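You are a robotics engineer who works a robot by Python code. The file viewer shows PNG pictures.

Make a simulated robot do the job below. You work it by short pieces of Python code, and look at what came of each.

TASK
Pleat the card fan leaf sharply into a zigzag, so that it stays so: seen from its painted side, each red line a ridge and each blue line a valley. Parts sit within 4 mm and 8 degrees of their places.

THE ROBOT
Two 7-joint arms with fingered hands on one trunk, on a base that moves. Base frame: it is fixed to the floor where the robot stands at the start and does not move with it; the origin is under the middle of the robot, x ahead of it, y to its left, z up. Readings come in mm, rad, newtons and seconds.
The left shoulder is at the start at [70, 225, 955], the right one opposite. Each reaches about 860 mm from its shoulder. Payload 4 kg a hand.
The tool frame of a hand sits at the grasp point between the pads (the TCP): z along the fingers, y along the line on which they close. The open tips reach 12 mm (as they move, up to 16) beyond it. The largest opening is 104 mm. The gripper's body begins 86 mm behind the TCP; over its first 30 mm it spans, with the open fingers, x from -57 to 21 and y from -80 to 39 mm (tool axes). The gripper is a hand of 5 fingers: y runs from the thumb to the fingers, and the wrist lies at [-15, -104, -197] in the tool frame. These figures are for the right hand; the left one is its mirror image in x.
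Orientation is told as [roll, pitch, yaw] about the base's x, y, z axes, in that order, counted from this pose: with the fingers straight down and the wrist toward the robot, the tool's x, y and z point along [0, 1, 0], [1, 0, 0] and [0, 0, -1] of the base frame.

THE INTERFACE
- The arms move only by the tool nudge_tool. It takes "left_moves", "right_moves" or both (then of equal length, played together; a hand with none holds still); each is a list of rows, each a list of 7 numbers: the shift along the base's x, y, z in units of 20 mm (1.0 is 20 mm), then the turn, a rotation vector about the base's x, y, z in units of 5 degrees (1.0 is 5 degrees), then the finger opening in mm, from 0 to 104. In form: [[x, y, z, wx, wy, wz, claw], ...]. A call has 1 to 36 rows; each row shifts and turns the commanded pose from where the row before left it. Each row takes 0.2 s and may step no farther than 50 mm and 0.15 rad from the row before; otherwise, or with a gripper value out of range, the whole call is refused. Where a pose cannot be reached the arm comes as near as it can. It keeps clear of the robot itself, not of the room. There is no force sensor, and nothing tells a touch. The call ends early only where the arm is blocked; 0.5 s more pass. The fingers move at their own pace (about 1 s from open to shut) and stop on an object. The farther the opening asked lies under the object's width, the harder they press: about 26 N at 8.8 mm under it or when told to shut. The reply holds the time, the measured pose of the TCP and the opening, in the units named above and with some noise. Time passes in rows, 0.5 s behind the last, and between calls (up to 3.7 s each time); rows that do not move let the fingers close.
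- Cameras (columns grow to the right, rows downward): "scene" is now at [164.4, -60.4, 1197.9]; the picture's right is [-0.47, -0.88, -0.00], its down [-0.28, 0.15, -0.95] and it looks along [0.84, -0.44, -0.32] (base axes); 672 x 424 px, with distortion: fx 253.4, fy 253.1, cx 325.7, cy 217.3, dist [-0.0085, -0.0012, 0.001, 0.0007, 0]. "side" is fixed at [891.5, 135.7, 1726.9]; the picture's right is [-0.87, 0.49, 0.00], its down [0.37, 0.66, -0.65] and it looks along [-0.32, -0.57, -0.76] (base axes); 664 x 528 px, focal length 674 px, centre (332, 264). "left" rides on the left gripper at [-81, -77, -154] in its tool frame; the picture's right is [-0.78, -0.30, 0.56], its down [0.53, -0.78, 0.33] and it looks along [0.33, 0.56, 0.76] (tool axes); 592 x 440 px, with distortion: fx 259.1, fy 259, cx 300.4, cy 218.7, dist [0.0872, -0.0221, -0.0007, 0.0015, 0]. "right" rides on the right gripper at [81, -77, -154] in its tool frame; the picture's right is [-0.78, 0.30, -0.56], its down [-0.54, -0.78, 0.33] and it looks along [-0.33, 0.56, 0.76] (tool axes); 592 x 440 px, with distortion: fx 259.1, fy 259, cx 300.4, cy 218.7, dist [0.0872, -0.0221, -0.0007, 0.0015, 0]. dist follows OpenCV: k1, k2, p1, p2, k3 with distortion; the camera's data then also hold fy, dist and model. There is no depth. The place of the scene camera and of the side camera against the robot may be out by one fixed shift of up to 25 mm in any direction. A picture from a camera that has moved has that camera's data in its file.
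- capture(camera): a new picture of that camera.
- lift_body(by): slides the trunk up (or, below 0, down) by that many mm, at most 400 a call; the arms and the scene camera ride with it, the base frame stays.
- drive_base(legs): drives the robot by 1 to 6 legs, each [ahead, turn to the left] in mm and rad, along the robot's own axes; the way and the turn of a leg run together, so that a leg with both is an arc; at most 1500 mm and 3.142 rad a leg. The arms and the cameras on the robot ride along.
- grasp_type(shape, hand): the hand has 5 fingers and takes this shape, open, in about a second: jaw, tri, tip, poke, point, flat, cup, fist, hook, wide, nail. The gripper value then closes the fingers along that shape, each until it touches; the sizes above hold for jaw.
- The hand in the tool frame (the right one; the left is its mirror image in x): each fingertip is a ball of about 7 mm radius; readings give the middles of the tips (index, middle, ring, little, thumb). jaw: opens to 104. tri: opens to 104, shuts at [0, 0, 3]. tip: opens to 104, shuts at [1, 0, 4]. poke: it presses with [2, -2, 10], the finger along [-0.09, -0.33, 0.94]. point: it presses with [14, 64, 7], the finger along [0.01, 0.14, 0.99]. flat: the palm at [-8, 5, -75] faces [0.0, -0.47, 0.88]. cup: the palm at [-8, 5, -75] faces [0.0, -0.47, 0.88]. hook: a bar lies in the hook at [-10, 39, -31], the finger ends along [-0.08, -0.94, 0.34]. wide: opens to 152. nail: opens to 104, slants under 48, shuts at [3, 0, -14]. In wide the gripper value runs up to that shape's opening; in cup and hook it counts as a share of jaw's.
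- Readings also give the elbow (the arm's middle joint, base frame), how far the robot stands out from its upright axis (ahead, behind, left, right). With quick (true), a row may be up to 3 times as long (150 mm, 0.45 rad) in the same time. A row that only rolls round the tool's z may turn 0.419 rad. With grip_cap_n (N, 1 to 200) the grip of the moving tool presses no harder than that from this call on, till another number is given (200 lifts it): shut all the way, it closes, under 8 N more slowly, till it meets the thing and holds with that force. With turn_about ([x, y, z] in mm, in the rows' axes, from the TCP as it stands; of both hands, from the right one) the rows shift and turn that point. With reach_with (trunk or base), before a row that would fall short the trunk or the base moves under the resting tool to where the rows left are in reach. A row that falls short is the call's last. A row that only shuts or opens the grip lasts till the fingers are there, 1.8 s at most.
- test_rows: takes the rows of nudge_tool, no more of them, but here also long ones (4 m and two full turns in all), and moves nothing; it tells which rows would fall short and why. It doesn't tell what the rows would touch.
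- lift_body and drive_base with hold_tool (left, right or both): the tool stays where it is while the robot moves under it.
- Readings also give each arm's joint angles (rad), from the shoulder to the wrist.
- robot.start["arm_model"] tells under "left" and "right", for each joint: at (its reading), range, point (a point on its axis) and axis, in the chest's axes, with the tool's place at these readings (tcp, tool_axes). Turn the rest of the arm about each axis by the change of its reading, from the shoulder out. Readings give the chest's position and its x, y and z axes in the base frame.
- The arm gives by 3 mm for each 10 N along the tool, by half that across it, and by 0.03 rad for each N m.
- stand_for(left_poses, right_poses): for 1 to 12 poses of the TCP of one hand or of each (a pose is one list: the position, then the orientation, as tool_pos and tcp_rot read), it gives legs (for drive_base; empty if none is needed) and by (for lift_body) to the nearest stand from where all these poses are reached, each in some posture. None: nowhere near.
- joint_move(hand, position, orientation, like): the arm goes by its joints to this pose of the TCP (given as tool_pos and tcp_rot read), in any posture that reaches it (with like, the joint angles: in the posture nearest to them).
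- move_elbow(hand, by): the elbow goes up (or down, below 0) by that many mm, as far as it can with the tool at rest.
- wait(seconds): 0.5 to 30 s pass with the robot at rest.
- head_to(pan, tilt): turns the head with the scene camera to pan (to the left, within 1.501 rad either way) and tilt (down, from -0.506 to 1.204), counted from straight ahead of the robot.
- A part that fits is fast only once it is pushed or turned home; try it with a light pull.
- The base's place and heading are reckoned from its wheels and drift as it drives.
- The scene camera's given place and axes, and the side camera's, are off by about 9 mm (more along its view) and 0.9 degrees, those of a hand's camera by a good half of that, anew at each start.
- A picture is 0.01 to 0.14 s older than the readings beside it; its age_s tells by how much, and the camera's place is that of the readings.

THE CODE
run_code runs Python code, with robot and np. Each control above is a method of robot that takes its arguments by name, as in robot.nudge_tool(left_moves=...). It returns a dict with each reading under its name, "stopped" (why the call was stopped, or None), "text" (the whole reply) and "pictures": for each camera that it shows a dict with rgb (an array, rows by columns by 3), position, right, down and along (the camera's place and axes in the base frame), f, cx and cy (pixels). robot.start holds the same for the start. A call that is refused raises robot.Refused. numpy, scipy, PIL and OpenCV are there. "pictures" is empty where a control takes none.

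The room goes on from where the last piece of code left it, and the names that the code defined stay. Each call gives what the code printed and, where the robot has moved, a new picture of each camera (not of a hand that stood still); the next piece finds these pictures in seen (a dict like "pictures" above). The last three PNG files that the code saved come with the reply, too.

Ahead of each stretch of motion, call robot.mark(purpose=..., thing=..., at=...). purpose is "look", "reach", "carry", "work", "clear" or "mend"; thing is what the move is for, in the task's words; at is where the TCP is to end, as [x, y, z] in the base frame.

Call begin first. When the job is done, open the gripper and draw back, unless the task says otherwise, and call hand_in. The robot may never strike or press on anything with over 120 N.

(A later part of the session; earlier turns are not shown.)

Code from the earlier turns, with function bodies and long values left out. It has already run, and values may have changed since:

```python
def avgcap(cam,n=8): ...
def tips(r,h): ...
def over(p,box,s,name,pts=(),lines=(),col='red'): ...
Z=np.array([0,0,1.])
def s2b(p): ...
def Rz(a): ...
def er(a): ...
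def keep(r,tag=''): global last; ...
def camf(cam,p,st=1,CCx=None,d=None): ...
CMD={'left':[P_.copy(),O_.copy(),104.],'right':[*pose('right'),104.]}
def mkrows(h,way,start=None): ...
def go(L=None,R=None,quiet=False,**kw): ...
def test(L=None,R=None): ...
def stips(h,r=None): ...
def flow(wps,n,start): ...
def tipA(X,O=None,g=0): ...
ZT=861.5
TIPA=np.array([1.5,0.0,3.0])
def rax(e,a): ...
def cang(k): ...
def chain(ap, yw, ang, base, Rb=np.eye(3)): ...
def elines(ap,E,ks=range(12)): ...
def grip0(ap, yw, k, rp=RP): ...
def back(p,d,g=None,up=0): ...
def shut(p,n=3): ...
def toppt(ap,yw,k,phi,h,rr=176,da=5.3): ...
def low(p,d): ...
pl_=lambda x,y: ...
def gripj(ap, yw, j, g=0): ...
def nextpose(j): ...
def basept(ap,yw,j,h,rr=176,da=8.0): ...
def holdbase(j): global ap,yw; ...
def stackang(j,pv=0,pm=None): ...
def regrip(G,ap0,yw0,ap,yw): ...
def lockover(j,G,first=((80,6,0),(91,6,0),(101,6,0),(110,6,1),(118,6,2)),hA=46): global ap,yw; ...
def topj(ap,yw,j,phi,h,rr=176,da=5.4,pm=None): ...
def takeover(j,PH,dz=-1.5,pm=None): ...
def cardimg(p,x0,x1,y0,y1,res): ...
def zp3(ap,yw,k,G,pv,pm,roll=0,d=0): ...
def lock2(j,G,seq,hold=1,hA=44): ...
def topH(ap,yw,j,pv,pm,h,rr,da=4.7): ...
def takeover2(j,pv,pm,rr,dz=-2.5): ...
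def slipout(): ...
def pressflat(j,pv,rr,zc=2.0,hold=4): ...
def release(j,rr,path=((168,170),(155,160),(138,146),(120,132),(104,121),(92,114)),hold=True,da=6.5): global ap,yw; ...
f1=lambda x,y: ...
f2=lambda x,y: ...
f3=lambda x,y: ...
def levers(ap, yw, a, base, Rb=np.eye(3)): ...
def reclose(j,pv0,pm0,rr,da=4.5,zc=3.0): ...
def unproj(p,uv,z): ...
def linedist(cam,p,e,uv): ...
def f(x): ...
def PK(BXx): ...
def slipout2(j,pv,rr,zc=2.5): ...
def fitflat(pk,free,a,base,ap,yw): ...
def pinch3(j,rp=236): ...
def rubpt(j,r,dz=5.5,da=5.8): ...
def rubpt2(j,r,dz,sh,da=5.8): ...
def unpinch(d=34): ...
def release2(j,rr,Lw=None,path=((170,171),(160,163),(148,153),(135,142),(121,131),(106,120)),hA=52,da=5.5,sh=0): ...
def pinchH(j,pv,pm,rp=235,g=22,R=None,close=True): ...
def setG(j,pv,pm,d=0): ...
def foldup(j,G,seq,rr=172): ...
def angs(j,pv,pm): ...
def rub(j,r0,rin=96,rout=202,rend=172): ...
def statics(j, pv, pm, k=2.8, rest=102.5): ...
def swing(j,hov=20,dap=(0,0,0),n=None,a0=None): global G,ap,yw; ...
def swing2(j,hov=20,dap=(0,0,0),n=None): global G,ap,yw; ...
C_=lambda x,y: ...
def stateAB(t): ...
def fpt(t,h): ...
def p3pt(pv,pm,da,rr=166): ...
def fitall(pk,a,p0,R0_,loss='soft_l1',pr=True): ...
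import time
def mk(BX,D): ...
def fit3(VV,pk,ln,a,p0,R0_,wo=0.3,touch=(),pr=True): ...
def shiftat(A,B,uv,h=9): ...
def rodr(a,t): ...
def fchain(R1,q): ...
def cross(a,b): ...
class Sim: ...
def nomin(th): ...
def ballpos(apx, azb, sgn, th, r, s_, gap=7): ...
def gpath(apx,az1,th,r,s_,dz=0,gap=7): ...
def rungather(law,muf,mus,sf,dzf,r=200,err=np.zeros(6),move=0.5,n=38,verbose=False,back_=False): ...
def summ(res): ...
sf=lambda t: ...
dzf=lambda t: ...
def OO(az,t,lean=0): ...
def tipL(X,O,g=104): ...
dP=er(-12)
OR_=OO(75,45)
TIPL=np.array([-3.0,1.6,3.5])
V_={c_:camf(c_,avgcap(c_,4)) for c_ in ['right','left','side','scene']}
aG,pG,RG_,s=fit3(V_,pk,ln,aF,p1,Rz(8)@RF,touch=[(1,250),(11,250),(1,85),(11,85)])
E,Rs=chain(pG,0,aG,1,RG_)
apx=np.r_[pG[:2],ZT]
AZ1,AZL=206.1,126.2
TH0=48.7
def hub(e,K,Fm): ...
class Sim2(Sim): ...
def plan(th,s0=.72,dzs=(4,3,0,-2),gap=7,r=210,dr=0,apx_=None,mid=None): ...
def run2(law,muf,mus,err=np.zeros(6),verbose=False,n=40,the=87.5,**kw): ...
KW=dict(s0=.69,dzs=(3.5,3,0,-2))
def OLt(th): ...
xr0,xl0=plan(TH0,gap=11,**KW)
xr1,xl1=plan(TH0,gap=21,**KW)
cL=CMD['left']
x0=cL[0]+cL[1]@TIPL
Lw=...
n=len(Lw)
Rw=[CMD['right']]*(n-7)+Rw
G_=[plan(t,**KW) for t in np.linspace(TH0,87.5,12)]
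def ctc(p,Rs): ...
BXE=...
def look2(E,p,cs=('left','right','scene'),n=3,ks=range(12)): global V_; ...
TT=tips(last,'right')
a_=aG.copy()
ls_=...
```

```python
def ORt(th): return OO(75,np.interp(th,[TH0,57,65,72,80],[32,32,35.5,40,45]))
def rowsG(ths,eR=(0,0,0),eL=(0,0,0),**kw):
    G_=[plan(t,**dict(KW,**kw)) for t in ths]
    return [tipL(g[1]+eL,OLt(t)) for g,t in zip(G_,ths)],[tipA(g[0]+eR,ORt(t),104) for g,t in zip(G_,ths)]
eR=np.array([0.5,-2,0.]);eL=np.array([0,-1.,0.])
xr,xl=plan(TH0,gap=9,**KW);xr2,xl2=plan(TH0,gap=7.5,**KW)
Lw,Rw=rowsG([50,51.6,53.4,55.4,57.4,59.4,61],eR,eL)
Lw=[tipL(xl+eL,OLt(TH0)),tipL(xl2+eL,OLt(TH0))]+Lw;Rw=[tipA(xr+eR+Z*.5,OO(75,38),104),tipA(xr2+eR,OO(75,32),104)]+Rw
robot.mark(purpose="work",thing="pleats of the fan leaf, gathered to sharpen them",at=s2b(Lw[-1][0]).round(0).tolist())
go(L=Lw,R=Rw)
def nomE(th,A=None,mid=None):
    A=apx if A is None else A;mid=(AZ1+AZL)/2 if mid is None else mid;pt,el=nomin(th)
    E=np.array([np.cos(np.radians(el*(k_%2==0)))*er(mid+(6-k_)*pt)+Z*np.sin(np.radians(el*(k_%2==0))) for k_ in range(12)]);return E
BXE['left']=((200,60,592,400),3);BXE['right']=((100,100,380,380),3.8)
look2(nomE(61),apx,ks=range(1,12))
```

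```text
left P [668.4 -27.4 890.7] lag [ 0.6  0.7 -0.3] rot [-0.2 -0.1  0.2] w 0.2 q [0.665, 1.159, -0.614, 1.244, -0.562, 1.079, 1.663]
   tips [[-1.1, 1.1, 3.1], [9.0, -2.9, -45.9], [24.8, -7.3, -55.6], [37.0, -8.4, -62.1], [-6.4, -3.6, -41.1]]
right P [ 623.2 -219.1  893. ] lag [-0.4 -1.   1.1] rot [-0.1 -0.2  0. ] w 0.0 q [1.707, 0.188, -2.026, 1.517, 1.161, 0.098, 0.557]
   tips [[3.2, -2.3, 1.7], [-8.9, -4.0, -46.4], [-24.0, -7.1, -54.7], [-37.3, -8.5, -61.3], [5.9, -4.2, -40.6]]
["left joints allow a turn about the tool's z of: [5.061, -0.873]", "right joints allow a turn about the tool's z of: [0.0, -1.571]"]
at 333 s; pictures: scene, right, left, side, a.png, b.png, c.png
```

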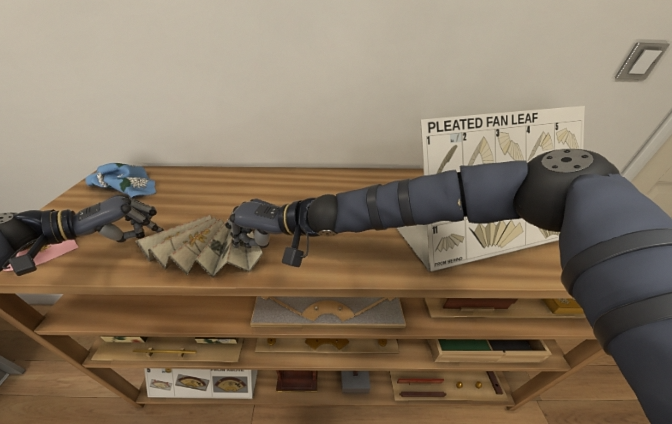

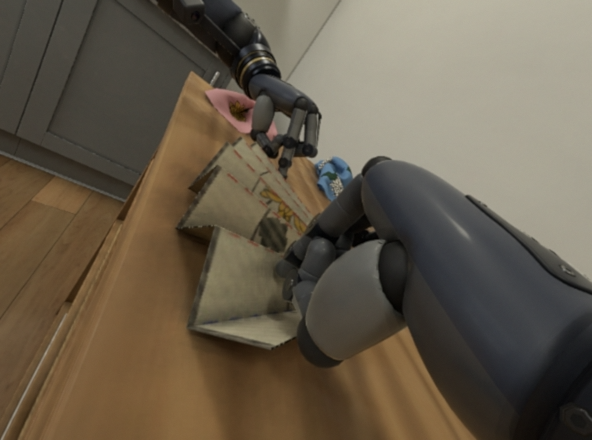

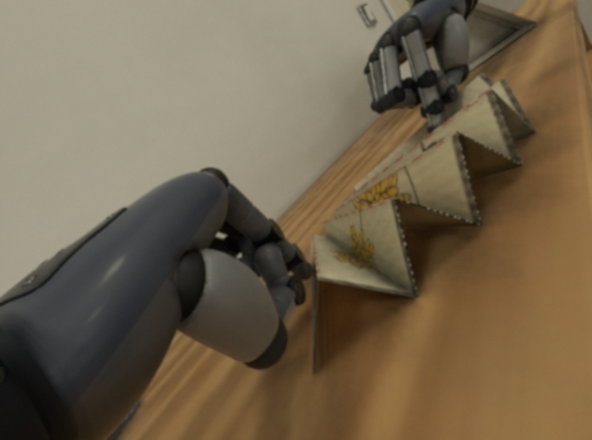

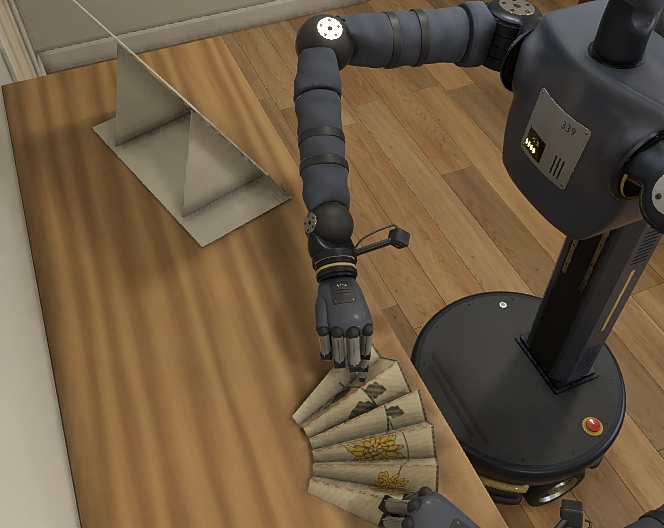

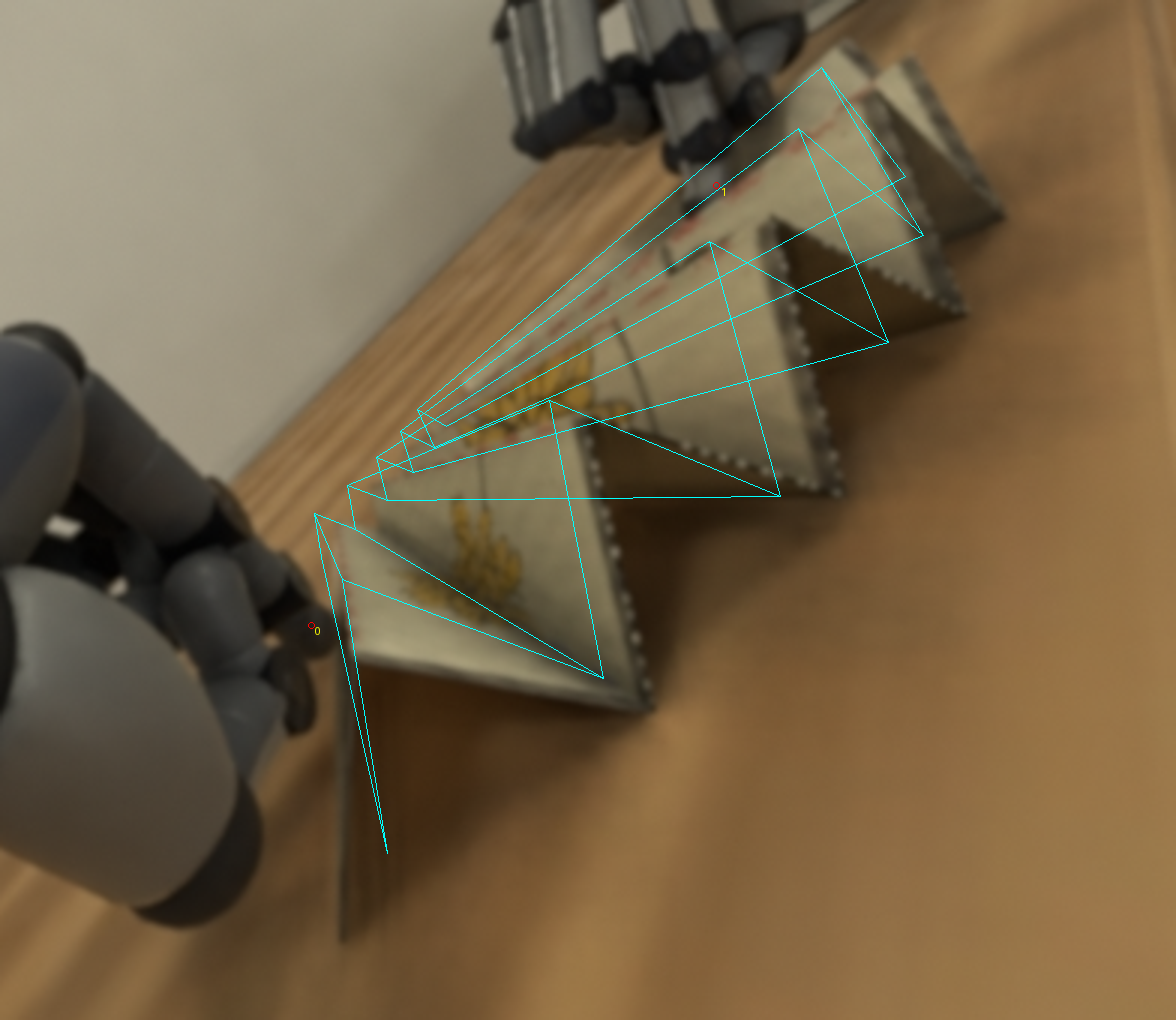

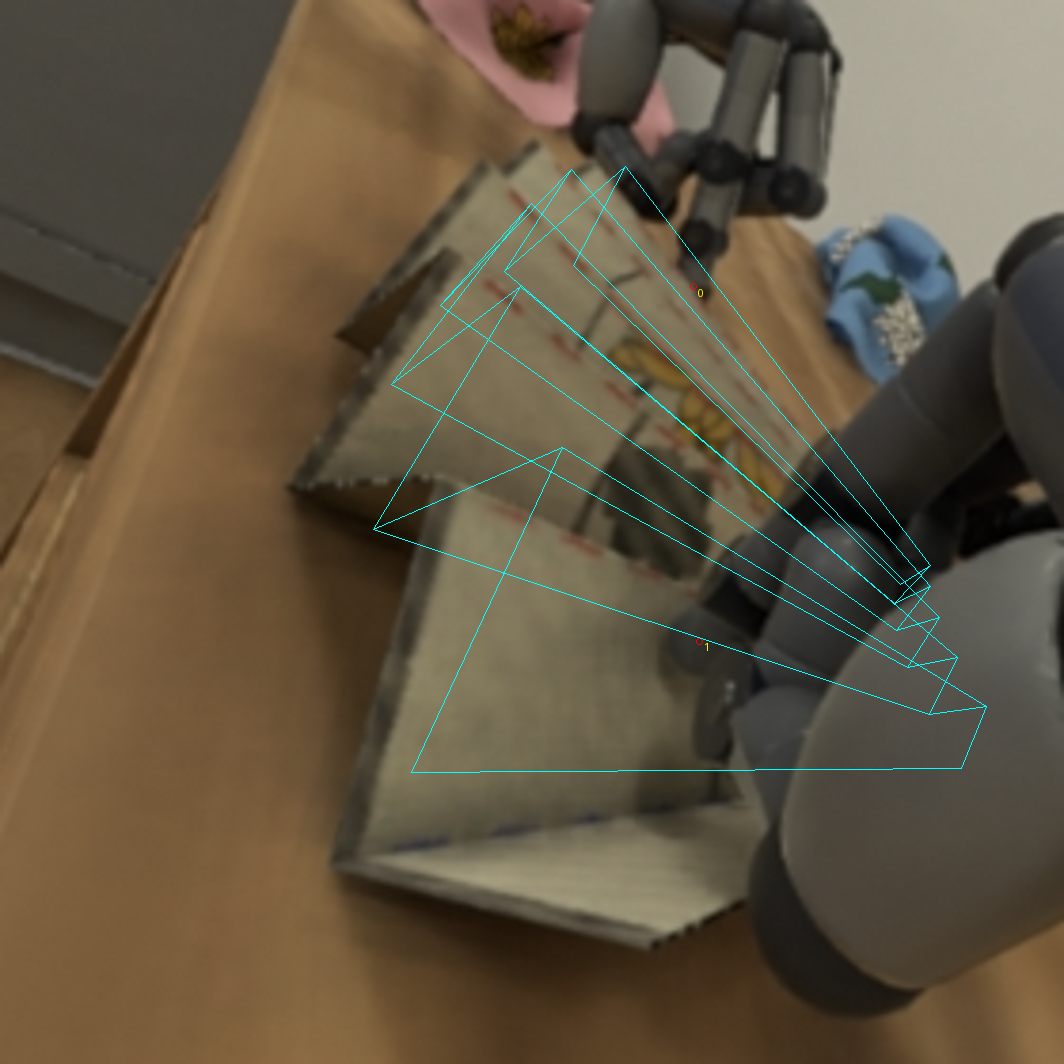

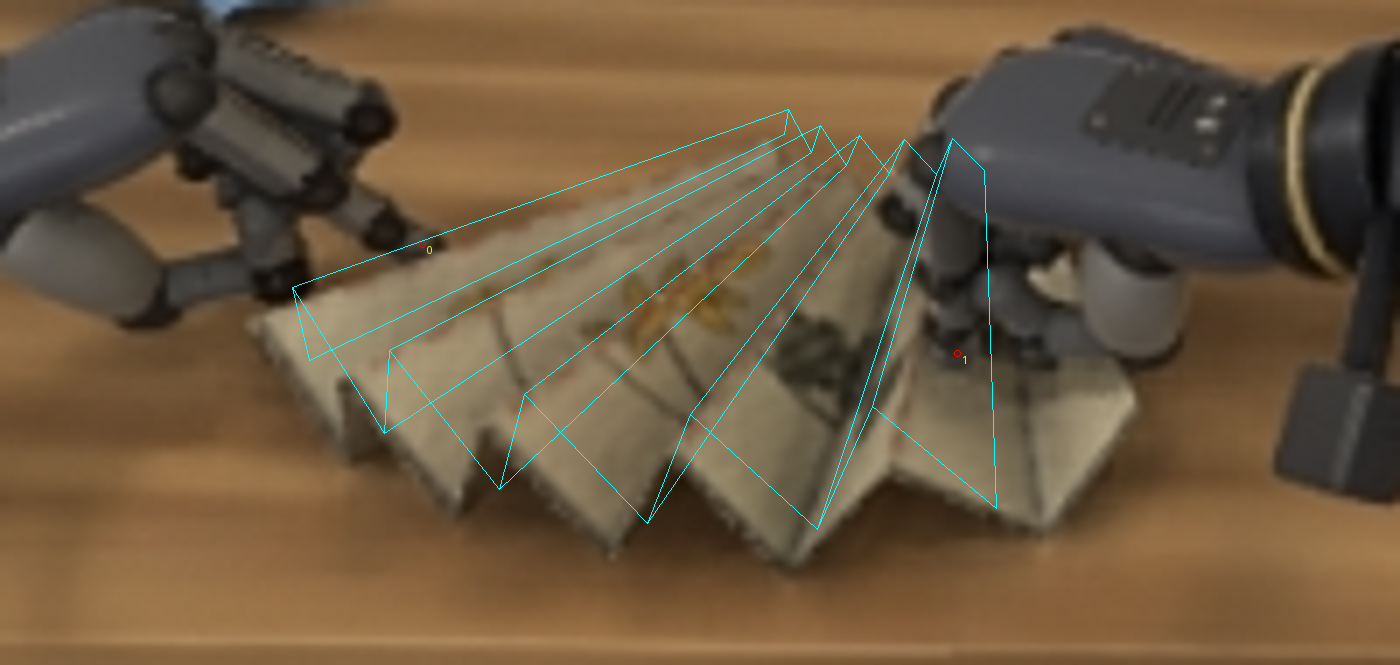

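```python
D3={'left':[(11,250,(343,945)),(10,250,(345,662)),(9,250,(654,712)),(8,250,(592,422)),(7,250,(845,498)),(6,250,(774,214)),(5,250,(970,316)),(4,250,(872,88)),(3,250,(1006,216)),(2,250,(912,56)),(10,85,(337,527))],
'right':[(1,250,(332,865)),(0,250,(654,948)),(2,250,(437,478)),(3,250,(289,489)),(4,250,(447,248)),(5,250,(337,333)),(6,250,(484,160)),(8,250,(535,140)),(1,0,(580,822)),(2,0,(650,570))],
'scene':[(0,250,(1140,403)),(1,250,(1042,536)),(2,250,(890,477)),(3,250,(793,573)),(4,250,(670,460)),(5,250,(612,558)),(6,250,(487,425)),(7,250,(457,520)),(8,250,(343,378)),(9,250,(345,465)),(10,250,(245,322)),(10,85,(772,137))]}
pk,ln=mk(BXE,D3)
pk+=[('side',0,85,(292.5,416.5)),('side',11,85,(307.5,491.5))]
a0=aG*1.15
aH,pH,RH_,s=fit3(V_,pk,ln,a0,pG+[-20,0,0],Rz(-8)@RG_,touch=[(3,250),(9,250),(3,85),(9,85)]);print(s.fun.round(1))
E,Rs=chain(pH,0,aH,1,RH_);print(np.c_[(pH+250*E).round(1),(pH+85*E).round(1),np.degrees(np.arctan2(E[:,1],E[:,0])).round(1)%360])
ctc(pH,Rs);print('slopes',[round(np.degrees(np.arccos(Rs[i][2,2]))) for i in range(1,12)])
look2(E,pH,('left','right','side'))
```

```text
ang [  95.3  -92.7  112.6 -121.7  115.5 -117.3  116.8 -118.7  113.3  -99.9] 
 sd [0.7 0.8 0.8 0.8 0.7 0.7 0.9 0.7 0.9 0.7] apex [ 810.5 -166.9  860.2] rms 0.73 {'left': array([2.1, 1. ]), 'right': array([-0.9, -0. ]), 'scene': array([0.2, 0.6]), 'side': array([ 2. , -1.4])}
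[-0.   0.8  1.7 -0.2 -0.7  0.7 -2.1 -3.2  0.8 -0.4 -0.5  0.5 -0.5  0.2
  1.  -0.1  0.6  1.2  0.1 -0.6 -0.5 -0.9 -0.1  0.2 -0.  -0.   1.6 -0.4
 -0.1  0.1  1.4 -0.8 -0.6  1.4 -0.4 -0.3 -0.2 -0.6 -0.2  0.9  0.1  0.5
 -0.4 -1.  -0.6  0.3 -0.  -1.   0.4 -0.  -0.3  0.3  0.3  0.   0.   0.1
  0.5 -0.2  0.9 -0.6 -0.4  0.2 -0.5 -0.2  0.3  0.3  1.1  0.1 -0.4 -0.3
 -0.4 -0.4  0.6  0.3 -0.3 -0.   0.1  0.2  0.6 -0.4]
[[ 591.3 -280.8  898.5  736.  -205.6  873.2  207.5]
 [ 574.7 -249.9  859.8  730.4 -195.1  860.1  199.4]
 [ 568.1 -214.8  898.   728.1 -183.2  873.   191.2]
 [ 560.9 -179.5  860.1  725.7 -171.2  860.2  182.9]
 [ 565.2 -158.   907.6  727.1 -163.9  876.3  177.9]
 [ 563.5 -129.1  864.1  726.5 -154.   861.5  171.3]
 [ 573.6 -103.2  908.3  730.  -145.3  876.5  164.9]
 [ 577.4  -76.8  863.4  731.3 -136.3  861.3  158.9]
 [ 593.3  -52.4  906.8  736.7 -128.   876.   152.2]
 [ 601.5  -29.7  860.4  739.5 -120.3  860.3  146.7]
 [ 624.4   -4.9  900.3  747.3 -111.8  873.8  139. ]
 [ 645.4   20.8  859.9  754.4 -103.1  860.1  131.3]]
right [ 619.9 -219.2  890.3] r 200 s 0.76 gap 10.4
left [669.  -30.4 889.1] r 199 s 0.79 gap 5.8
slopes [48, 47, 47, 66, 57, 59, 60, 57, 63, 50, 51]
at 333 s; pictures: a.png, b.png, c.png
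```

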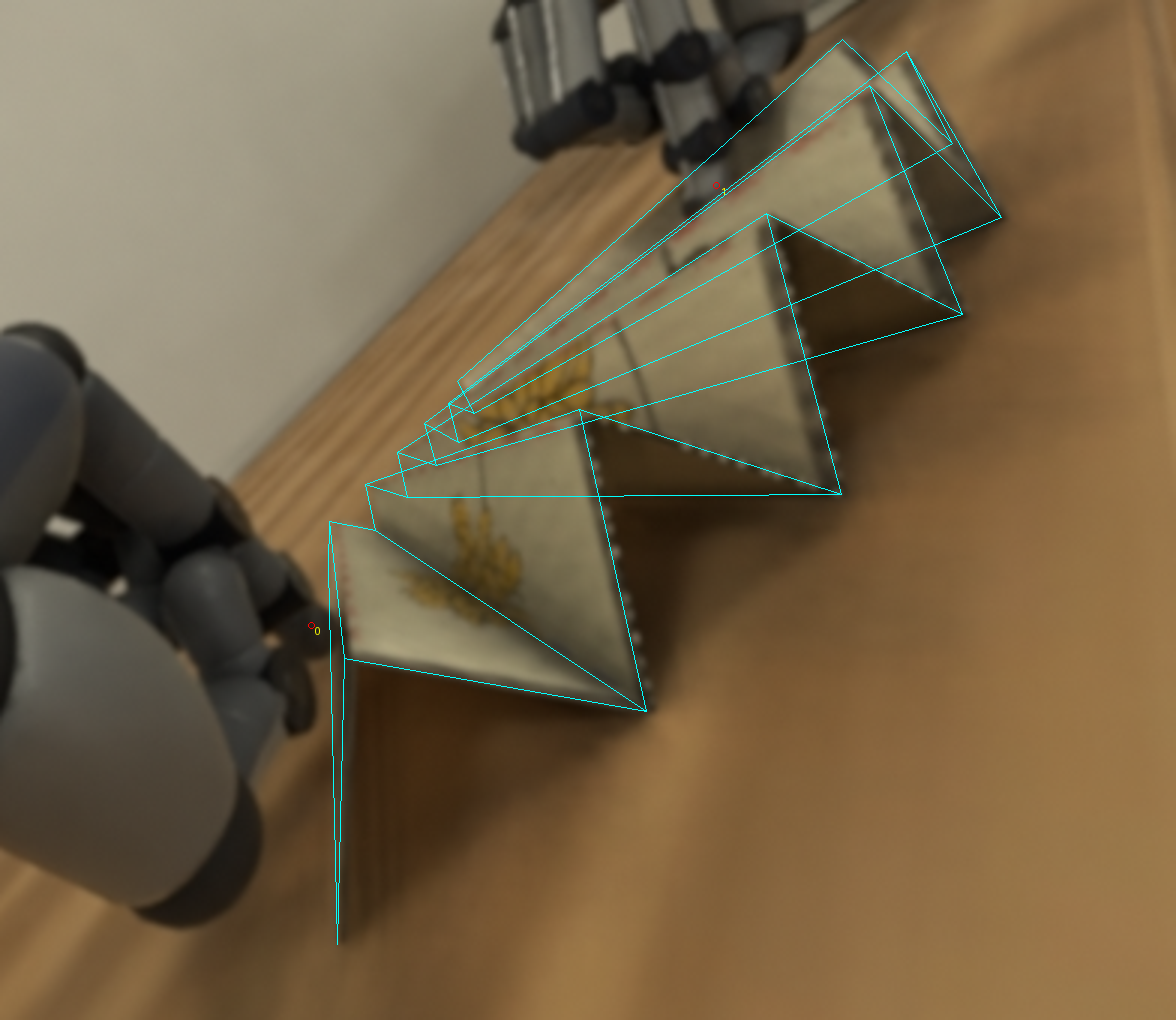

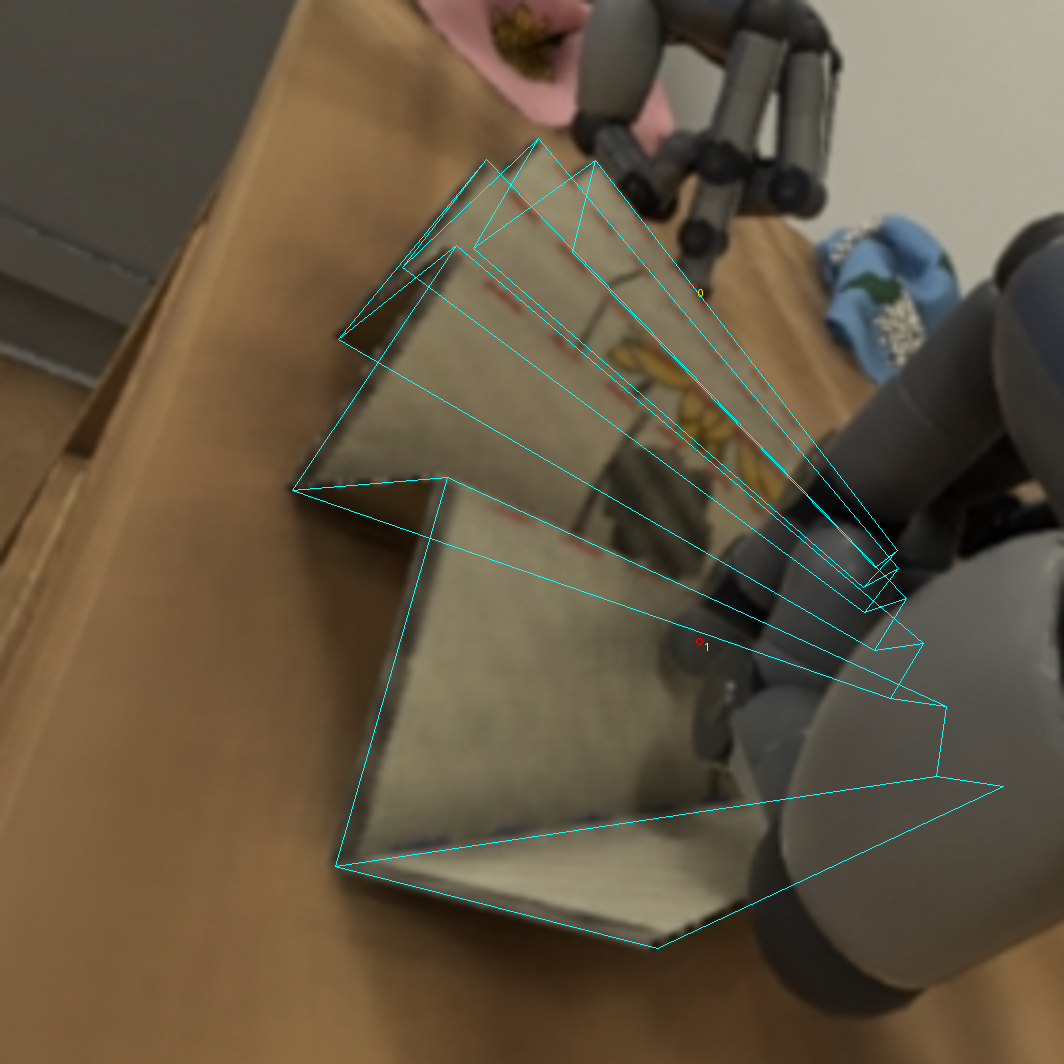

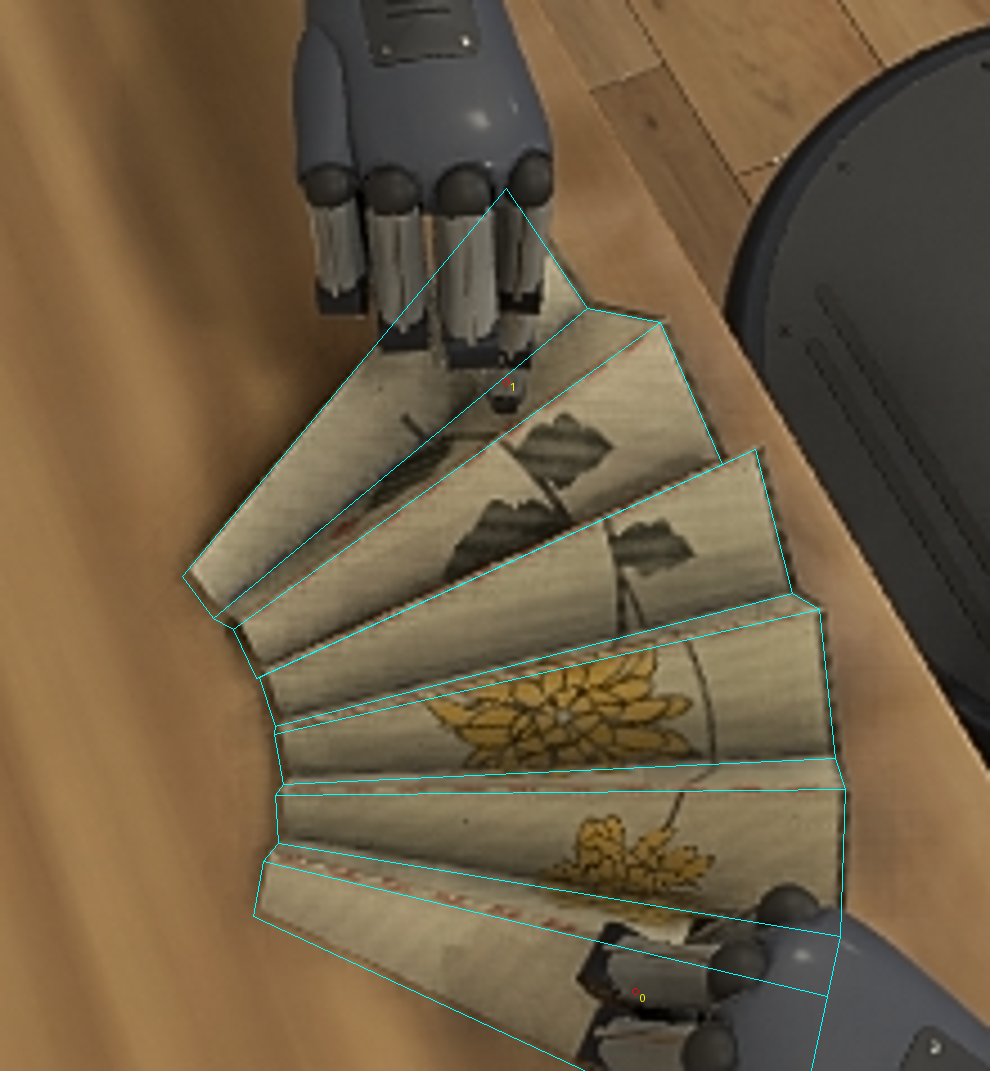

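```python
import copy
def stage1(law,muf,mus,KF=60):
    S=Sim2(pG+[0,0,2],RG_,np.abs(aG[1:]),law,muf,mus,rest=[102,103,86,99,91,94,97,94,99,99]);S.KF=KF
    for _ in range(4): S.step([])
    for th,g in [(TH0,g) for g in(12,10,8.5)]+[(t,7) for t in np.linspace(TH0,61,16)]:
        xr_,xl_=plan(th,gap=g,**KW);S.step([(1,1,xr_+[0,-1,.5]),(10,1,xl_+[0,-1,0])],it=3)
    return S
def rep(S): return '%s h%s ct%s F%s%s p%s'%(np.degrees(S.q).round(0).astype(int),(S.p[2]+250*S.E[1::2,2]-ZT).round(0).astype(int),np.round(S.ct,2).ravel().tolist(),np.round(S.ff[0]).astype(int),np.round(S.ff[1]).astype(int),S.p.round(0))
for law in 'AB':
  for mf,ms in((.3,.3),(.5,.15),(.5,.3),(.5,.5),(.7,.15),(.7,.3),(1,.15),(1,.3)):
    print(law,mf,ms,rep(stage1(law,mf,ms)))
```

```text
A 0.3 0.3 [100 100 100  97  98  97  98  97  99  98] h[0 0 0 0 0 0] ct[170.31, 0.88, 168.9, 0.12] F[ -1  17 -12][ -9 -14 -13] p[ 779. -156.  861.]
A 0.5 0.15 [100 100 103 103 104 102 104 103 102  98] h[0 0 0 0 0 0] ct[175.13, 0.86, 174.65, 0.15] F[  3  22 -14][ -8 -21 -14] p[ 785. -158.  861.]
A 0.5 0.3 [100 107 118 126 124 120 124 126 118 108] h[0 0 0 0 0 0] ct[205.5, 0.71, 206.95, 0.31] F[  6  35 -19][-11 -34 -19] p[ 820. -169.  861.]
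A 0.5 0.5 [100 109 119 127 125 121 125 127 119 108] h[0 0 0 0 0 0] ct[208.02, 0.7, 208.04, 0.31] F[  3  49 -39][-20 -45 -40] p[ 823. -168.  861.]
A 0.7 0.15 [100 105 117 126 124 120 124 126 117 106] h[0 0 0 0 0 0] ct[203.33, 0.72, 206.74, 0.31] F[  6  31 -13][ -8 -30 -14] p[ 819. -171.  861.]
A 0.7 0.3 [100 106 120 127 124 123 124 127 120 106] h[0 0 2 2 0 0] ct[207.28, 0.71, 208.08, 0.31] F[  6  35 -19][-11 -34 -19] p[ 822. -169.  861.]
A 1 0.15 [100 104 124 125 120 128 120 125 124 105] h[0 0 7 7 0 0] ct[207.06, 0.71, 207.91, 0.31] F[ 6 30 -9][ -8 -29  -9] p[ 822. -169.  861.]
A 1 0.3 [100 106 120 127 124 123 124 127 120 106] h[0 0 1 1 0 0] ct[207.92, 0.7, 208.28, 0.31] F[  6  36 -19][-11 -34 -20] p[ 823. -168.  861.]
B 0.3 0.3 [102  95  99 101 102 100 103 103 104 102] h[0 0 0 0 0 0] ct[175.66, 0.88, 171.61, 0.15] F[ -2  20 -15][-10 -17 -14] p[ 785. -155.  861.]
B 0.5 0.15 [102  99 104 106 106 104 107 108 108 105] h[0 0 0 0 0 0] ct[179.79, 0.84, 178.76, 0.19] F[  4  29 -18][-10 -28 -17] p[ 791. -159.  861.]
B 0.5 0.3 [102 111 117 122 121 119 123 125 122 117] h[0 0 0 0 0 0] ct[206.34, 0.7, 207.18, 0.32] F[ 10  60 -37][-24 -65 -60] p[ 821. -168.  861.]
B 0.5 0.5 [102 111 117 120 120 117 121 123 125 124] h[0 0 0 0 0 0] ct[208.1, 0.7, 207.99, 0.33] F[  6  74 -54][ -53  -94 -126] p[ 823. -168.  861.]
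B 0.7 0.15 [102 114 119 121 121 119 123 125 121 114] h[0 0 0 0 0 0] ct[205.83, 0.69, 207.15, 0.32] F[ 11  53 -26][-17 -56 -47] p[ 821. -169.  861.]
B 0.7 0.3 [102 114 119 122 122 119 123 126 122 115] h[0 0 0 0 0 0] ct[208.05, 0.69, 207.85, 0.32] F[ 10  60 -33][-26 -67 -70] p[ 823. -168.  861.]
B 1 0.15 [102 116 120 122 122 120 124 126 121 113] h[0 0 0 0 0 0] ct[207.95, 0.68, 207.77, 0.32] F[ 12  54 -24][-18 -57 -55] p[ 823. -168.  861.]
B 1 0.3 [102 116 120 122 122 119 123 126 121 114] h[0 0 0 0 0 0] ct[208.77, 0.68, 207.96, 0.31] F[ 11  58 -26][-27 -68 -73] p[ 823. -167.  861.]
at 333 s; pictures: none, as the robot has not moved
```

```python
def stage1(law,muf,mus,dz=0,KF=60):
    S=Sim2(pG+[0,0,2],RG_,np.abs(aG[1:]),law,muf,mus,rest=[95,103,86,99,91,94,97,94,99,99]);S.KF=KF;S.q[0]=np.radians(95)
    for _ in range(4): S.step([])
    for th,g in [(TH0,g) for g in(12,10,8.5)]+[(t,7) for t in np.linspace(TH0,61,16)]:
        xr_,xl_=plan(th,gap=g,**KW);S.step([(1,1,xr_+[0,-1,.5+dz]),(10,1,xl_+[0,-1,dz])],it=3)
    return S
t0=time.time()
for law in 'AB':
  for mf,ms,dz in((.2,.6,0),(.3,.5,0),(.3,.8,0),(.4,.35,0),(.4,.5,0),(.45,.3,0),(.3,.5,1.5),(.4,.4,1.5),(.4,.8,1.5),(.5,.4,2.5),(.6,.2,1.5),(.6,.2,-1.5),(.4,.35,-1.5)):
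    print(law,mf,ms,dz,rep(stage1(law,mf,ms,dz)))
print(time.time()-t0,[x_.round(1) for x_ in plan(61,**KW)])
```

```text
A 0.2 0.6 0 [ 95 112 118 121 119 116 119 120 117 112] h[0 0 0 0 0 0] ct[200.05, 0.72, 200.63, 0.29] F[ -5  48 -38][-26 -40 -38] p[ 814. -166.  861.]
A 0.3 0.5 0 [ 95 109 118 124 122 118 122 124 118 110] h[0 0 0 0 0 0] ct[203.37, 0.72, 204.33, 0.3] F[  2  45 -32][-19 -40 -33] p[ 818. -168.  861.]
A 0.3 0.8 0 [ 95 149 132 110 108 104 108 110 130 147] h[1 0 0 0 0 0] ct[208.19, 0.62, 207.82, 0.38] F[-13  39 -27][-30 -28 -28] p[ 823. -168.  862.]
A 0.4 0.35 0 [ 95  99 117 124 120 122 120 123 117 101] h[0 0 4 4 0 0] ct[200.51, 0.76, 201.81, 0.27] F[  3  35 -19][-14 -32 -19] p[ 815. -167.  861.]
A 0.4 0.5 0 [ 95 106 118 127 125 121 125 127 118 107] h[0 0 0 0 0 0] ct[207.08, 0.71, 207.6, 0.3] F[  3  49 -39][-20 -46 -41] p[ 822. -168.  861.]
A 0.45 0.3 0 [ 95 104 116 125 123 119 123 125 116 104] h[0 0 0 0 0 0] ct[201.92, 0.73, 203.75, 0.29] F[  5  35 -19][-12 -33 -20] p[ 817. -168.  861.]
A 0.3 0.5 1.5 [ 95 102 114 123 121 117 121 124 114 101] h[0 0 0 0 0 0] ct[201.31, 0.79, 202.06, 0.22] F[  0  41 -27][-19 -37 -28] p[ 815. -167.  861.]
A 0.4 0.4 1.5 [ 95 102 116 124 121 120 121 124 116 101] h[0 0 2 2 0 0] ct[202.2, 0.79, 203.34, 0.23] F[  3  36 -20][-14 -34 -21] p[ 816. -168.  861.]
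A 0.4 0.8 1.5 [ 95 148 131 110 108 104 108 110 130 147] h[0 0 0 0 0 0] ct[208.77, 0.67, 208.59, 0.34] F[-16  42 -39][-35 -31 -42] p[ 823. -168.  862.]
A 0.5 0.4 2.5 [ 95 107 117 125 123 119 123 125 118 108] h[0 0 0 0 0 0] ct[207.24, 0.77, 207.61, 0.24] F[  5  37 -20][-12 -35 -20] p[ 822. -168.  861.]
A 0.6 0.2 1.5 [ 95 104 116 125 123 119 123 125 116 104] h[0 0 0 0 0 0] ct[203.01, 0.77, 205.89, 0.25] F[  6  31 -12][ -9 -31 -13] p[ 818. -170.  861.]
A 0.6 0.2 -1.5 [ 95 105 126 124 119 131 119 124 126 105] h[0 0 9 9 0 0] ct[205.08, 0.67, 208.59, 0.35] F[  6  31 -10][ -9 -30 -11] p[ 821. -171.  861.]
A 0.4 0.35 -1.5 [ 95 107 118 126 124 120 124 126 118 108] h[0 0 0 0 0 0] ct[203.43, 0.68, 205.44, 0.35] F[  5  39 -25][-13 -37 -25] p[ 819. -169.  861.]
B 0.2 0.6 0 [ 95 109 115 118 118 115 119 120 123 125] h[0 0 0 0 0 0] ct[202.66, 0.73, 200.85, 0.32] F[ -6  70 -48][-30 -50 -28] p[ 816. -164.  861.]
B 0.3 0.5 0 [ 95 109 116 120 119 117 121 122 126 128] h[0 0 0 0 0 0] ct[206.28, 0.72, 206.51, 0.35] F[  4  72 -53][-28 -61 -38] p[ 821. -168.  861.]
B 0.3 0.8 0 [ 95 134 123 109 111 111 115 117 132 142] h[0 0 0 0 0 1] ct[209.12, 0.66, 209.57, 0.39] F[-32 102 -94][-41 -58 -41] p[ 824. -169.  862.]
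B 0.4 0.35 0 [ 95 110 117 121 121 118 122 124 124 122] h[0 0 0 0 0 0] ct[205.86, 0.71, 207.42, 0.34] F[  9  62 -40][-23 -63 -47] p[ 821. -169.  861.]
B 0.4 0.5 0 [ 95 110 116 120 120 118 121 122 127 129] h[0 0 0 0 0 0] ct[207.78, 0.71, 209.17, 0.34] F[  5  75 -57][ -54  -79 -102] p[ 823. -170.  861.]
B 0.45 0.3 0 [ 95 110 117 122 121 118 122 124 123 120] h[0 0 0 0 0 0] ct[205.74, 0.71, 207.68, 0.33] F[  9  60 -37][-21 -61 -47] p[ 821. -170.  861.]
B 0.3 0.5 1.5 [ 95 108 115 119 119 116 120 121 125 127] h[0 0 0 0 0 0] ct[205.75, 0.76, 206.64, 0.31] F[  3  68 -47][-29 -60 -42] p[ 820. -168.  861.]
B 0.4 0.4 1.5 [ 95 109 116 121 120 118 122 124 123 120] h[0 0 0 0 0 0] ct[206.91, 0.75, 208.72, 0.29] F[  8  64 -42][-29 -70 -67] p[ 822. -170.  861.]
B 0.4 0.8 1.5 [ 95 129 121 109 111 111 110 106 137 151] h[0 0 0 0 0 3] ct[209.59, 0.72, 210.26, 0.39] F[ -40  130 -155][-56 -50 -69] p[ 824. -169.  862.]
B 0.5 0.4 2.5 [ 95 109 117 121 121 118 122 125 122 116] h[0 0 0 0 0 0] ct[207.87, 0.78, 209.97, 0.26] F[  8  64 -40][-31 -73 -76] p[ 823. -170.  861.]
B 0.6 0.2 1.5 [ 95 111 118 122 121 119 123 125 121 114] h[0 0 0 0 0 0] ct[205.97, 0.74, 209.13, 0.29] F[ 11  55 -28][-19 -58 -48] p[ 821. -171.  861.]
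B 0.6 0.2 -1.5 [ 95 113 119 123 123 120 124 126 123 116] h[0 0 0 0 0 0] ct[207.21, 0.65, 208.23, 0.37] F[ 11  58 -37][-21 -61 -59] p[ 822. -169.  861.]
B 0.4 0.35 -1.5 [ 95 111 117 122 121 119 123 125 125 124] h[0 0 0 0 0 0] ct[205.97, 0.67, 207.19, 0.38] F[  9  64 -44][-23 -64 -46] p[ 821. -169.  861.]
53.73465847969055 [array([ 622.1, -214.1,  889.4]), array([667.1, -31.7, 889.4])]
at 333 s; pictures: none, as the robot has not moved
```

```python
BASE={k_:stage1(*k_) for k_ in(('A',.35,.35,1.),('A',.3,.42,1.5),('A',.45,.25,1.),('B',.3,.35,1.5))}
for k_,S in BASE.items(): print(k_,rep(S))
def polar(X,A): d=X-A;return np.array([np.hypot(d[0],d[1]),np.degrees(np.arctan2(d[1],d[0]))%360,d[2]])
def cont(S0,way,verbose=False,drift=(0,0,0)):
    # way: list of (half angle, height, d radius, steps)
    S=copy.deepcopy(S0);A=np.r_[S.p[:2],ZT];a,b=polar(S.X[0][2],A),polar(S.X[1][2],A);mid=(a[1]+b[1])/2;cur=np.array([(a[1]-b[1])/2,(a[2]+b[2])/2,0]);hm=0;qm=S.q.copy();qx=S.q.copy()
    if verbose: print('start',cur.round(1),a[0].round(1))
    for *tg,n in way:
        for t in np.arange(1,n+1)/n:
            ph,h,dr=cur+(np.array(tg)-cur)*t
            S.step([(1,1,A+(a[0]+dr)*er(mid+ph)+Z*h),(10,1,A+(b[0]+dr)*er(mid-ph)+Z*h)],it=3)
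            hm=max(hm,(S.p[2]+250*S.E[3:10:2,2]-ZT).max());qm=np.minimum(qm,S.q);qx=np.maximum(qx,S.q)
        cur=np.array(tg,float)
        if verbose: print('  ',tg,rep(S))
    return S,hm,np.degrees(qm).round(0).astype(int),np.degrees(qx).round(0).astype(int)
S0=list(BASE.values())[0]
for h in(21,23.5,26):
    print('h',h);cont(S0,[(28.5,h,0,5),(26,h,0,6),(23,h+1,0,6),(20,h+2,0,6)],True)
```

```text
('A', 0.35, 0.35, 1.0) [ 95  99 111 120 118 114 118 120 110  98] h[0 0 0 0 0 0] ct[194.56, 0.81, 195.27, 0.2] F[  1  34 -21][-15 -30 -21] p[ 808. -165.  861.]
('A', 0.3, 0.42, 1.5) [ 95 101 111 119 118 114 118 120 110  97] h[0 0 0 0 0 0] ct[194.74, 0.82, 195.55, 0.18] F[ -1  35 -22][-17 -31 -24] p[ 808. -165.  861.]
('A', 0.45, 0.25, 1.0) [ 90 101  89  93  98  92  93  84 112  69] h[ 0  5  0  0  5 56] ct[172.25, -0.79, 272.46, -4.5] F[0 0 0][ 0  0 -1] p[ 810. -263.  861.]
('B', 0.3, 0.35, 1.5) [ 95  96 106 112 110 108 112 113 111 107] h[0 0 1 0 0 0] ct[188.46, 0.87, 186.25, 0.18] F[ -2  40 -29][-19 -34 -25] p[ 800. -160.  861.]
h 21
start [29.2 29.1  0. ] 192.4
   [28.5, 21, 0] [ 95  72 115 126 118 136 118 126 115  72] h[ 0  0 12 12  0  0] ct[192.43, 0.69, 193.29, 0.32] F[ -2  23 -69][-13 -19 -68] p[ 807. -165.  861.]
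   [26, 21, 0] [ 95  70 124 128 118 152 118 128 124  70] h[ 0  0 18 18  0  0] ct[192.15, 0.7, 193.01, 0.31] F[  4  47 -48][-18 -43 -48] p[ 806. -165.  861.]
   [23, 22, 0] [ 95  70 136 129 113 166 113 129 136  70] h[ 0  0 26 26  0  0] ct[190.75, 0.74, 191.5, 0.26] F[  2  43 -36][-18 -39 -36] p[ 805. -164.  861.]
   [20, 23, 0] [ 94  64 145 129 104 172 104 129 145  64] h[ 0  0 33 33  0  0] ct[188.52, 0.85, 189.16, 0.16] F[ -2  39 -33][-20 -34 -32] p[ 802. -163.  861.]
h 23.5
start [29.2 29.1  0. ] 192.4
   [28.5, 23.5, 0] [ 95  79 115 125 118 131 118 125 115  80] h[0 0 9 9 0 0] ct[193.12, 0.73, 194.0, 0.27] F[ -2  26 -63][-14 -22 -63] p[ 807. -165.  861.]
   [26, 23.5, 0] [ 95  78 124 127 118 148 118 127 124  78] h[ 0  0 16 16  0  0] ct[192.84, 0.74, 193.71, 0.26] F[  4  45 -44][-17 -42 -44] p[ 807. -165.  861.]
   [23, 24.5, 0] [ 95  78 134 128 118 164 118 128 134  78] h[ 0  0 22 22  0  0] ct[191.29, 0.78, 192.04, 0.22] F[  3  42 -32][-17 -38 -32] p[ 805. -164.  861.]
   [20, 25.5, 0] [ 94  75 146 128 108 172 108 128 146  75] h[ 0  0 31 31  0  0] ct[189.14, 0.85, 189.77, 0.15] F[  1  42 -30][-19 -38 -30] p[ 803. -164.  861.]
h 26
start [29.2 29.1  0. ] 192.4
   [28.5, 26, 0] [ 95  87 114 124 118 126 118 123 114  87] h[0 0 6 6 0 0] ct[193.99, 0.78, 194.76, 0.23] F[ -1  30 -58][-15 -27 -57] p[ 808. -165.  861.]
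   [26, 26, 0] [ 95  85 125 127 118 143 118 126 125  86] h[ 0  0 14 14  0  0] ct[193.73, 0.78, 194.5, 0.22] F[  4  44 -40][-16 -41 -41] p[ 807. -165.  861.]
   [23, 27, 0] [ 94  85 134 128 118 159 118 128 134  86] h[ 0  0 20 20  0  0] ct[192.01, 0.82, 192.66, 0.19] F[  3  41 -28][-16 -37 -28] p[ 806. -164.  861.]
   [20, 28, 0] [ 94  85 144 128 114 172 114 128 145  86] h[ 0  0 27 27  0  0] ct[189.99, 0.87, 190.52, 0.14] F[  4  44 -29][-16 -40 -29] p[ 803. -163.  861.]
at 333 s; pictures: none, as the robot has not moved
```

```python
for k_ in [k_ for k_ in BASE if k_[1]<.4]:
    print(k_)
    for way in([(31,30,0,4),(34,30,0,6),(37,28,0,6),(40,24,0,4)],):
        S1,hm,qm,qx=cont(BASE[k_],way,True);print(qm,np.degrees(np.arctan2(S1.E[[1,11],1],S1.E[[1,11],0])).round(1)%360)
```

```text
('A', 0.35, 0.35, 1.0)
start [29.2 29.1  0. ] 192.4
   [31, 30, 0] [ 95  99 105 109 109 107 109 109 105  98] h[0 0 0 0 0 0] ct[191.27, 0.84, 191.76, 0.16] F[ 0  2 -2][-1 -2 -2] p[ 804. -164.  861.]
   [34, 30, 0] [ 95  99 102 104 105 103 104 103 102  98] h[0 0 0 0 0 0] ct[190.28, 0.73, 190.97, 0.26] F[0 0 0][0 0 0] p[ 803. -164.  861.]
   [37, 28, 0] [ 95  99 102 103 104 103 104 103 101  97] h[0 0 0 0 0 0] ct[189.57, 0.53, 190.31, 0.45] F[0 0 0][0 0 0] p[ 803. -164.  861.]
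   [40, 24, 0] [ 94  99 102 103 104 102 104 102 101  97] h[0 0 0 0 0 0] ct[188.61, 0.3, 189.39, 0.69] F[0 0 0][0 0 0] p[ 803. -164.  861.]
[ 94  99 102 103 104 102 104 102 101  97] [203.8 127.6]
('A', 0.3, 0.42, 1.5)
start [29.1 29.6  0. ] 192.5
   [31, 30, 0] [ 95 101 106 109 109 108 110 110 105  97] h[0 0 0 0 0 0] ct[191.72, 0.82, 192.68, 0.16] F[ 0  2 -2][-1 -2 -2] p[ 805. -164.  861.]
   [34, 30, 0] [ 95 101 103 104 105 104 105 104 102  97] h[0 0 0 0 0 0] ct[190.7, 0.72, 191.84, 0.26] F[0 0 0][0 0 0] p[ 804. -164.  861.]
   [37, 28, 0] [ 95 101 103 103 104 103 104 103 101  97] h[0 0 0 0 0 0] ct[189.94, 0.53, 191.17, 0.45] F[0 0 0][0 0 0] p[ 804. -164.  861.]
   [40, 24, 0] [ 94 100 103 103 104 103 104 103 101  97] h[0 0 0 0 0 0] ct[188.93, 0.29, 190.26, 0.69] F[0 0 0][0 0 0] p[ 804. -164.  861.]
[ 94 100 103 103 104 103 104 103 101  97] [203.4 127.6]
('B', 0.3, 0.35, 1.5)
start [30.5 29.6  0. ] 186.2
   [31, 30, 0] [ 95  96 101 103 103 101 104 105 104 101] h[0 0 0 0 0 0] ct[181.32, 0.9, 177.72, 0.1] F[ -1  17 -13][ -8 -15 -12] p[ 791. -157.  861.]
   [34, 30, 0] [95 98 89 96 95 92 98 95 98 99] h[0 8 4 0 0 0] ct[178.81, 0.82, 175.09, 0.16] F[0 0 0][0 0 0] p[ 788. -156.  861.]
   [37, 28, 0] [95 98 89 96 95 92 98 95 98 99] h[0 8 4 0 0 0] ct[178.49, 0.63, 174.65, 0.37] F[0 0 0][0 0 0] p[ 788. -156.  861.]
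   [40, 24, 0] [95 98 89 96 95 92 98 95 98 99] h[0 8 4 0 0 0] ct[177.79, 0.39, 173.92, 0.62] F[0 0 0][0 0 0] p[ 788. -156.  861.]
[95 96 89 96 95 92 98 95 98 99] [206.6 126.8]
at 333 s; pictures: none, as the robot has not moved
```

```python
A=np.r_[pH[:2],ZT]
xR=CMD['right'][0]+CMD['right'][1]@TIPA;xL=CMD['left'][0]+CMD['left'][1]@TIPL
a_,b_=polar(xR,A),polar(xL,A);print(a_,b_)
dph=(.5,1.2,2.1,3.1,4.3,5.7,7.2);dh=(.5,1,1.2,1.2,1.2,1,.5)
Rw=[tipA(np.r_[(A+a_[0]*er(a_[1]+d))[:2],a_[2]+h],OO(75,33.75-6*d/7.2),104) for d,h in zip(dph,dh)]
Lw=[tipL(np.r_[(A+b_[0]*er(b_[1]-d))[:2],b_[2]+h],OLt(61-8*d/7.2)) for d,h in zip(dph,dh)]
robot.mark(purpose="clear",thing="pleats of the fan leaf",at=s2b(Lw[-1][0]).round(0).tolist())
go(L=Lw,R=Rw)
BXE={'side':((270,290,470,528),4.5),'scene':((110,200,290,290),7.5),'right':((90,90,370,370),3.8),'left':((270,20,592,400),3)}
look2(None,None,('left','right','scene'),n=6)
```

```text
[194.28026046 194.66921195  27.8756927 ] [196.46125641 136.91128603  27.8756927 ]
Traceback (most recent call last):
  File "code190", line 8, in <module>
    go(L=Lw,R=Rw)
    ~~^^^^^^^^^^^
  File "code20", line 18, in go
    r=keep(robot.nudge_tool(**a,**kw))
           ~~~~~~~~~~~~~~~~^^^^^^^^^^
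Refused: row 1 steps farther than a row can; nothing moved
at 333 s; pictures: scene, side
```

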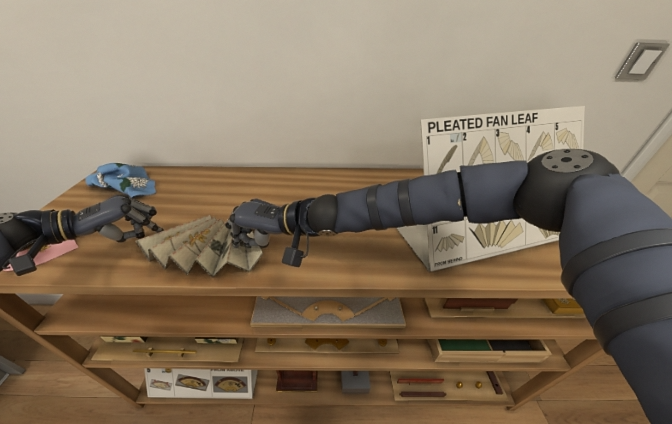

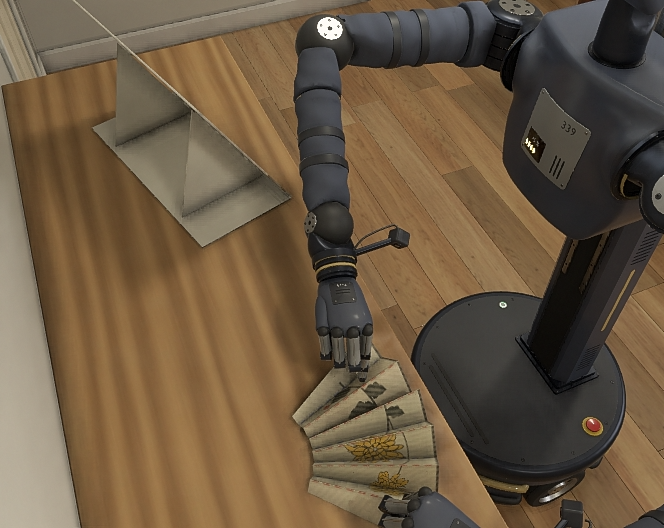

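```python
Rw=[tipA(A+a_[0]*er(a_[1]+d)+Z*(a_[2]+h),OO(75,33.75-6*d/7.2),104) for d,h in zip(dph,dh)]
Lw=[tipL(A+b_[0]*er(b_[1]-d)+Z*(b_[2]+h),OLt(61-8*d/7.2)) for d,h in zip(dph,dh)]
def safe(L=None,R=None,dmax=30,zmin=ZT+12):
    for h,W,tp in(('left',L,TIPL),('right',R,TIPA)):
        if W is None: continue
        X=np.array([w[0]+w[1]@tp for w in [CMD[h]]+list(W)]);d=np.linalg.norm(np.diff(X,axis=0),axis=1)
        print(h,X[0].round(1),'->',X[-1].round(1),'step',d.max().round(1),'zmin',X[:,2].min().round(1));assert d.max()<dmax and X[:,2].min()>zmin
    a={}
    if L is not None:a['left_moves']=mkrows('left',L)
    if R is not None:a['right_moves']=mkrows('right',R)
    t=robot.test_rows(**a)['text'];assert t.startswith('every row is in reach'),t
safe(Lw,Rw,8)
robot.mark(purpose="clear",thing="pleats of the fan leaf",at=s2b(Lw[-1][0]).round(0).tolist())
go(L=Lw,R=Rw)
BXE={'side':((270,290,470,528),4.5),'scene':((110,200,290,290),7.5),'right':((90,90,370,370),3.8),'left':((270,20,592,400),3)}
look2(None,None,('left','right','scene'),n=6)
```

```text
left [667.1 -32.7 889.4] -> [685.  -15.8 889.9] step 5.2 zmin 889.4
right [ 622.6 -216.1  889.4] -> [ 630.2 -239.3  889.9] step 5.1 zmin 889.4
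left P [685.2  -9.9 890.4] lag [-0.1  1.3 -1.2] rot [-0.2 -0.2  0.1] w 0.2 q [0.703, 1.157, -0.635, 1.218, -0.609, 1.021, 1.714]
   tips [[-1.1, 1.1, 3.1], [9.0, -2.9, -45.9], [24.8, -7.3, -55.6], [37.0, -8.4, -62.1], [-6.4, -3.6, -41.1]]
right P [ 631.7 -239.4  893.5] lag [0.3 1.6 1. ] rot [0.1 0.3 0.2] w 0.0 q [1.908, 0.108, -2.265, 1.506, 1.154, 0.218, 0.785]
   tips [[2.1, -1.8, 3.2], [-8.9, -4.0, -46.4], [-24.0, -7.1, -54.7], [-37.3, -8.5, -61.3], [5.9, -3.1, -41.0]]
["left joints allow a turn about the tool's z of: [5.061, -0.698]", "right joints allow a turn about the tool's z of: [2.793, -1.571]"]
at 335 s; pictures: scene, right, left, side, a.png, b.png, c.png
```

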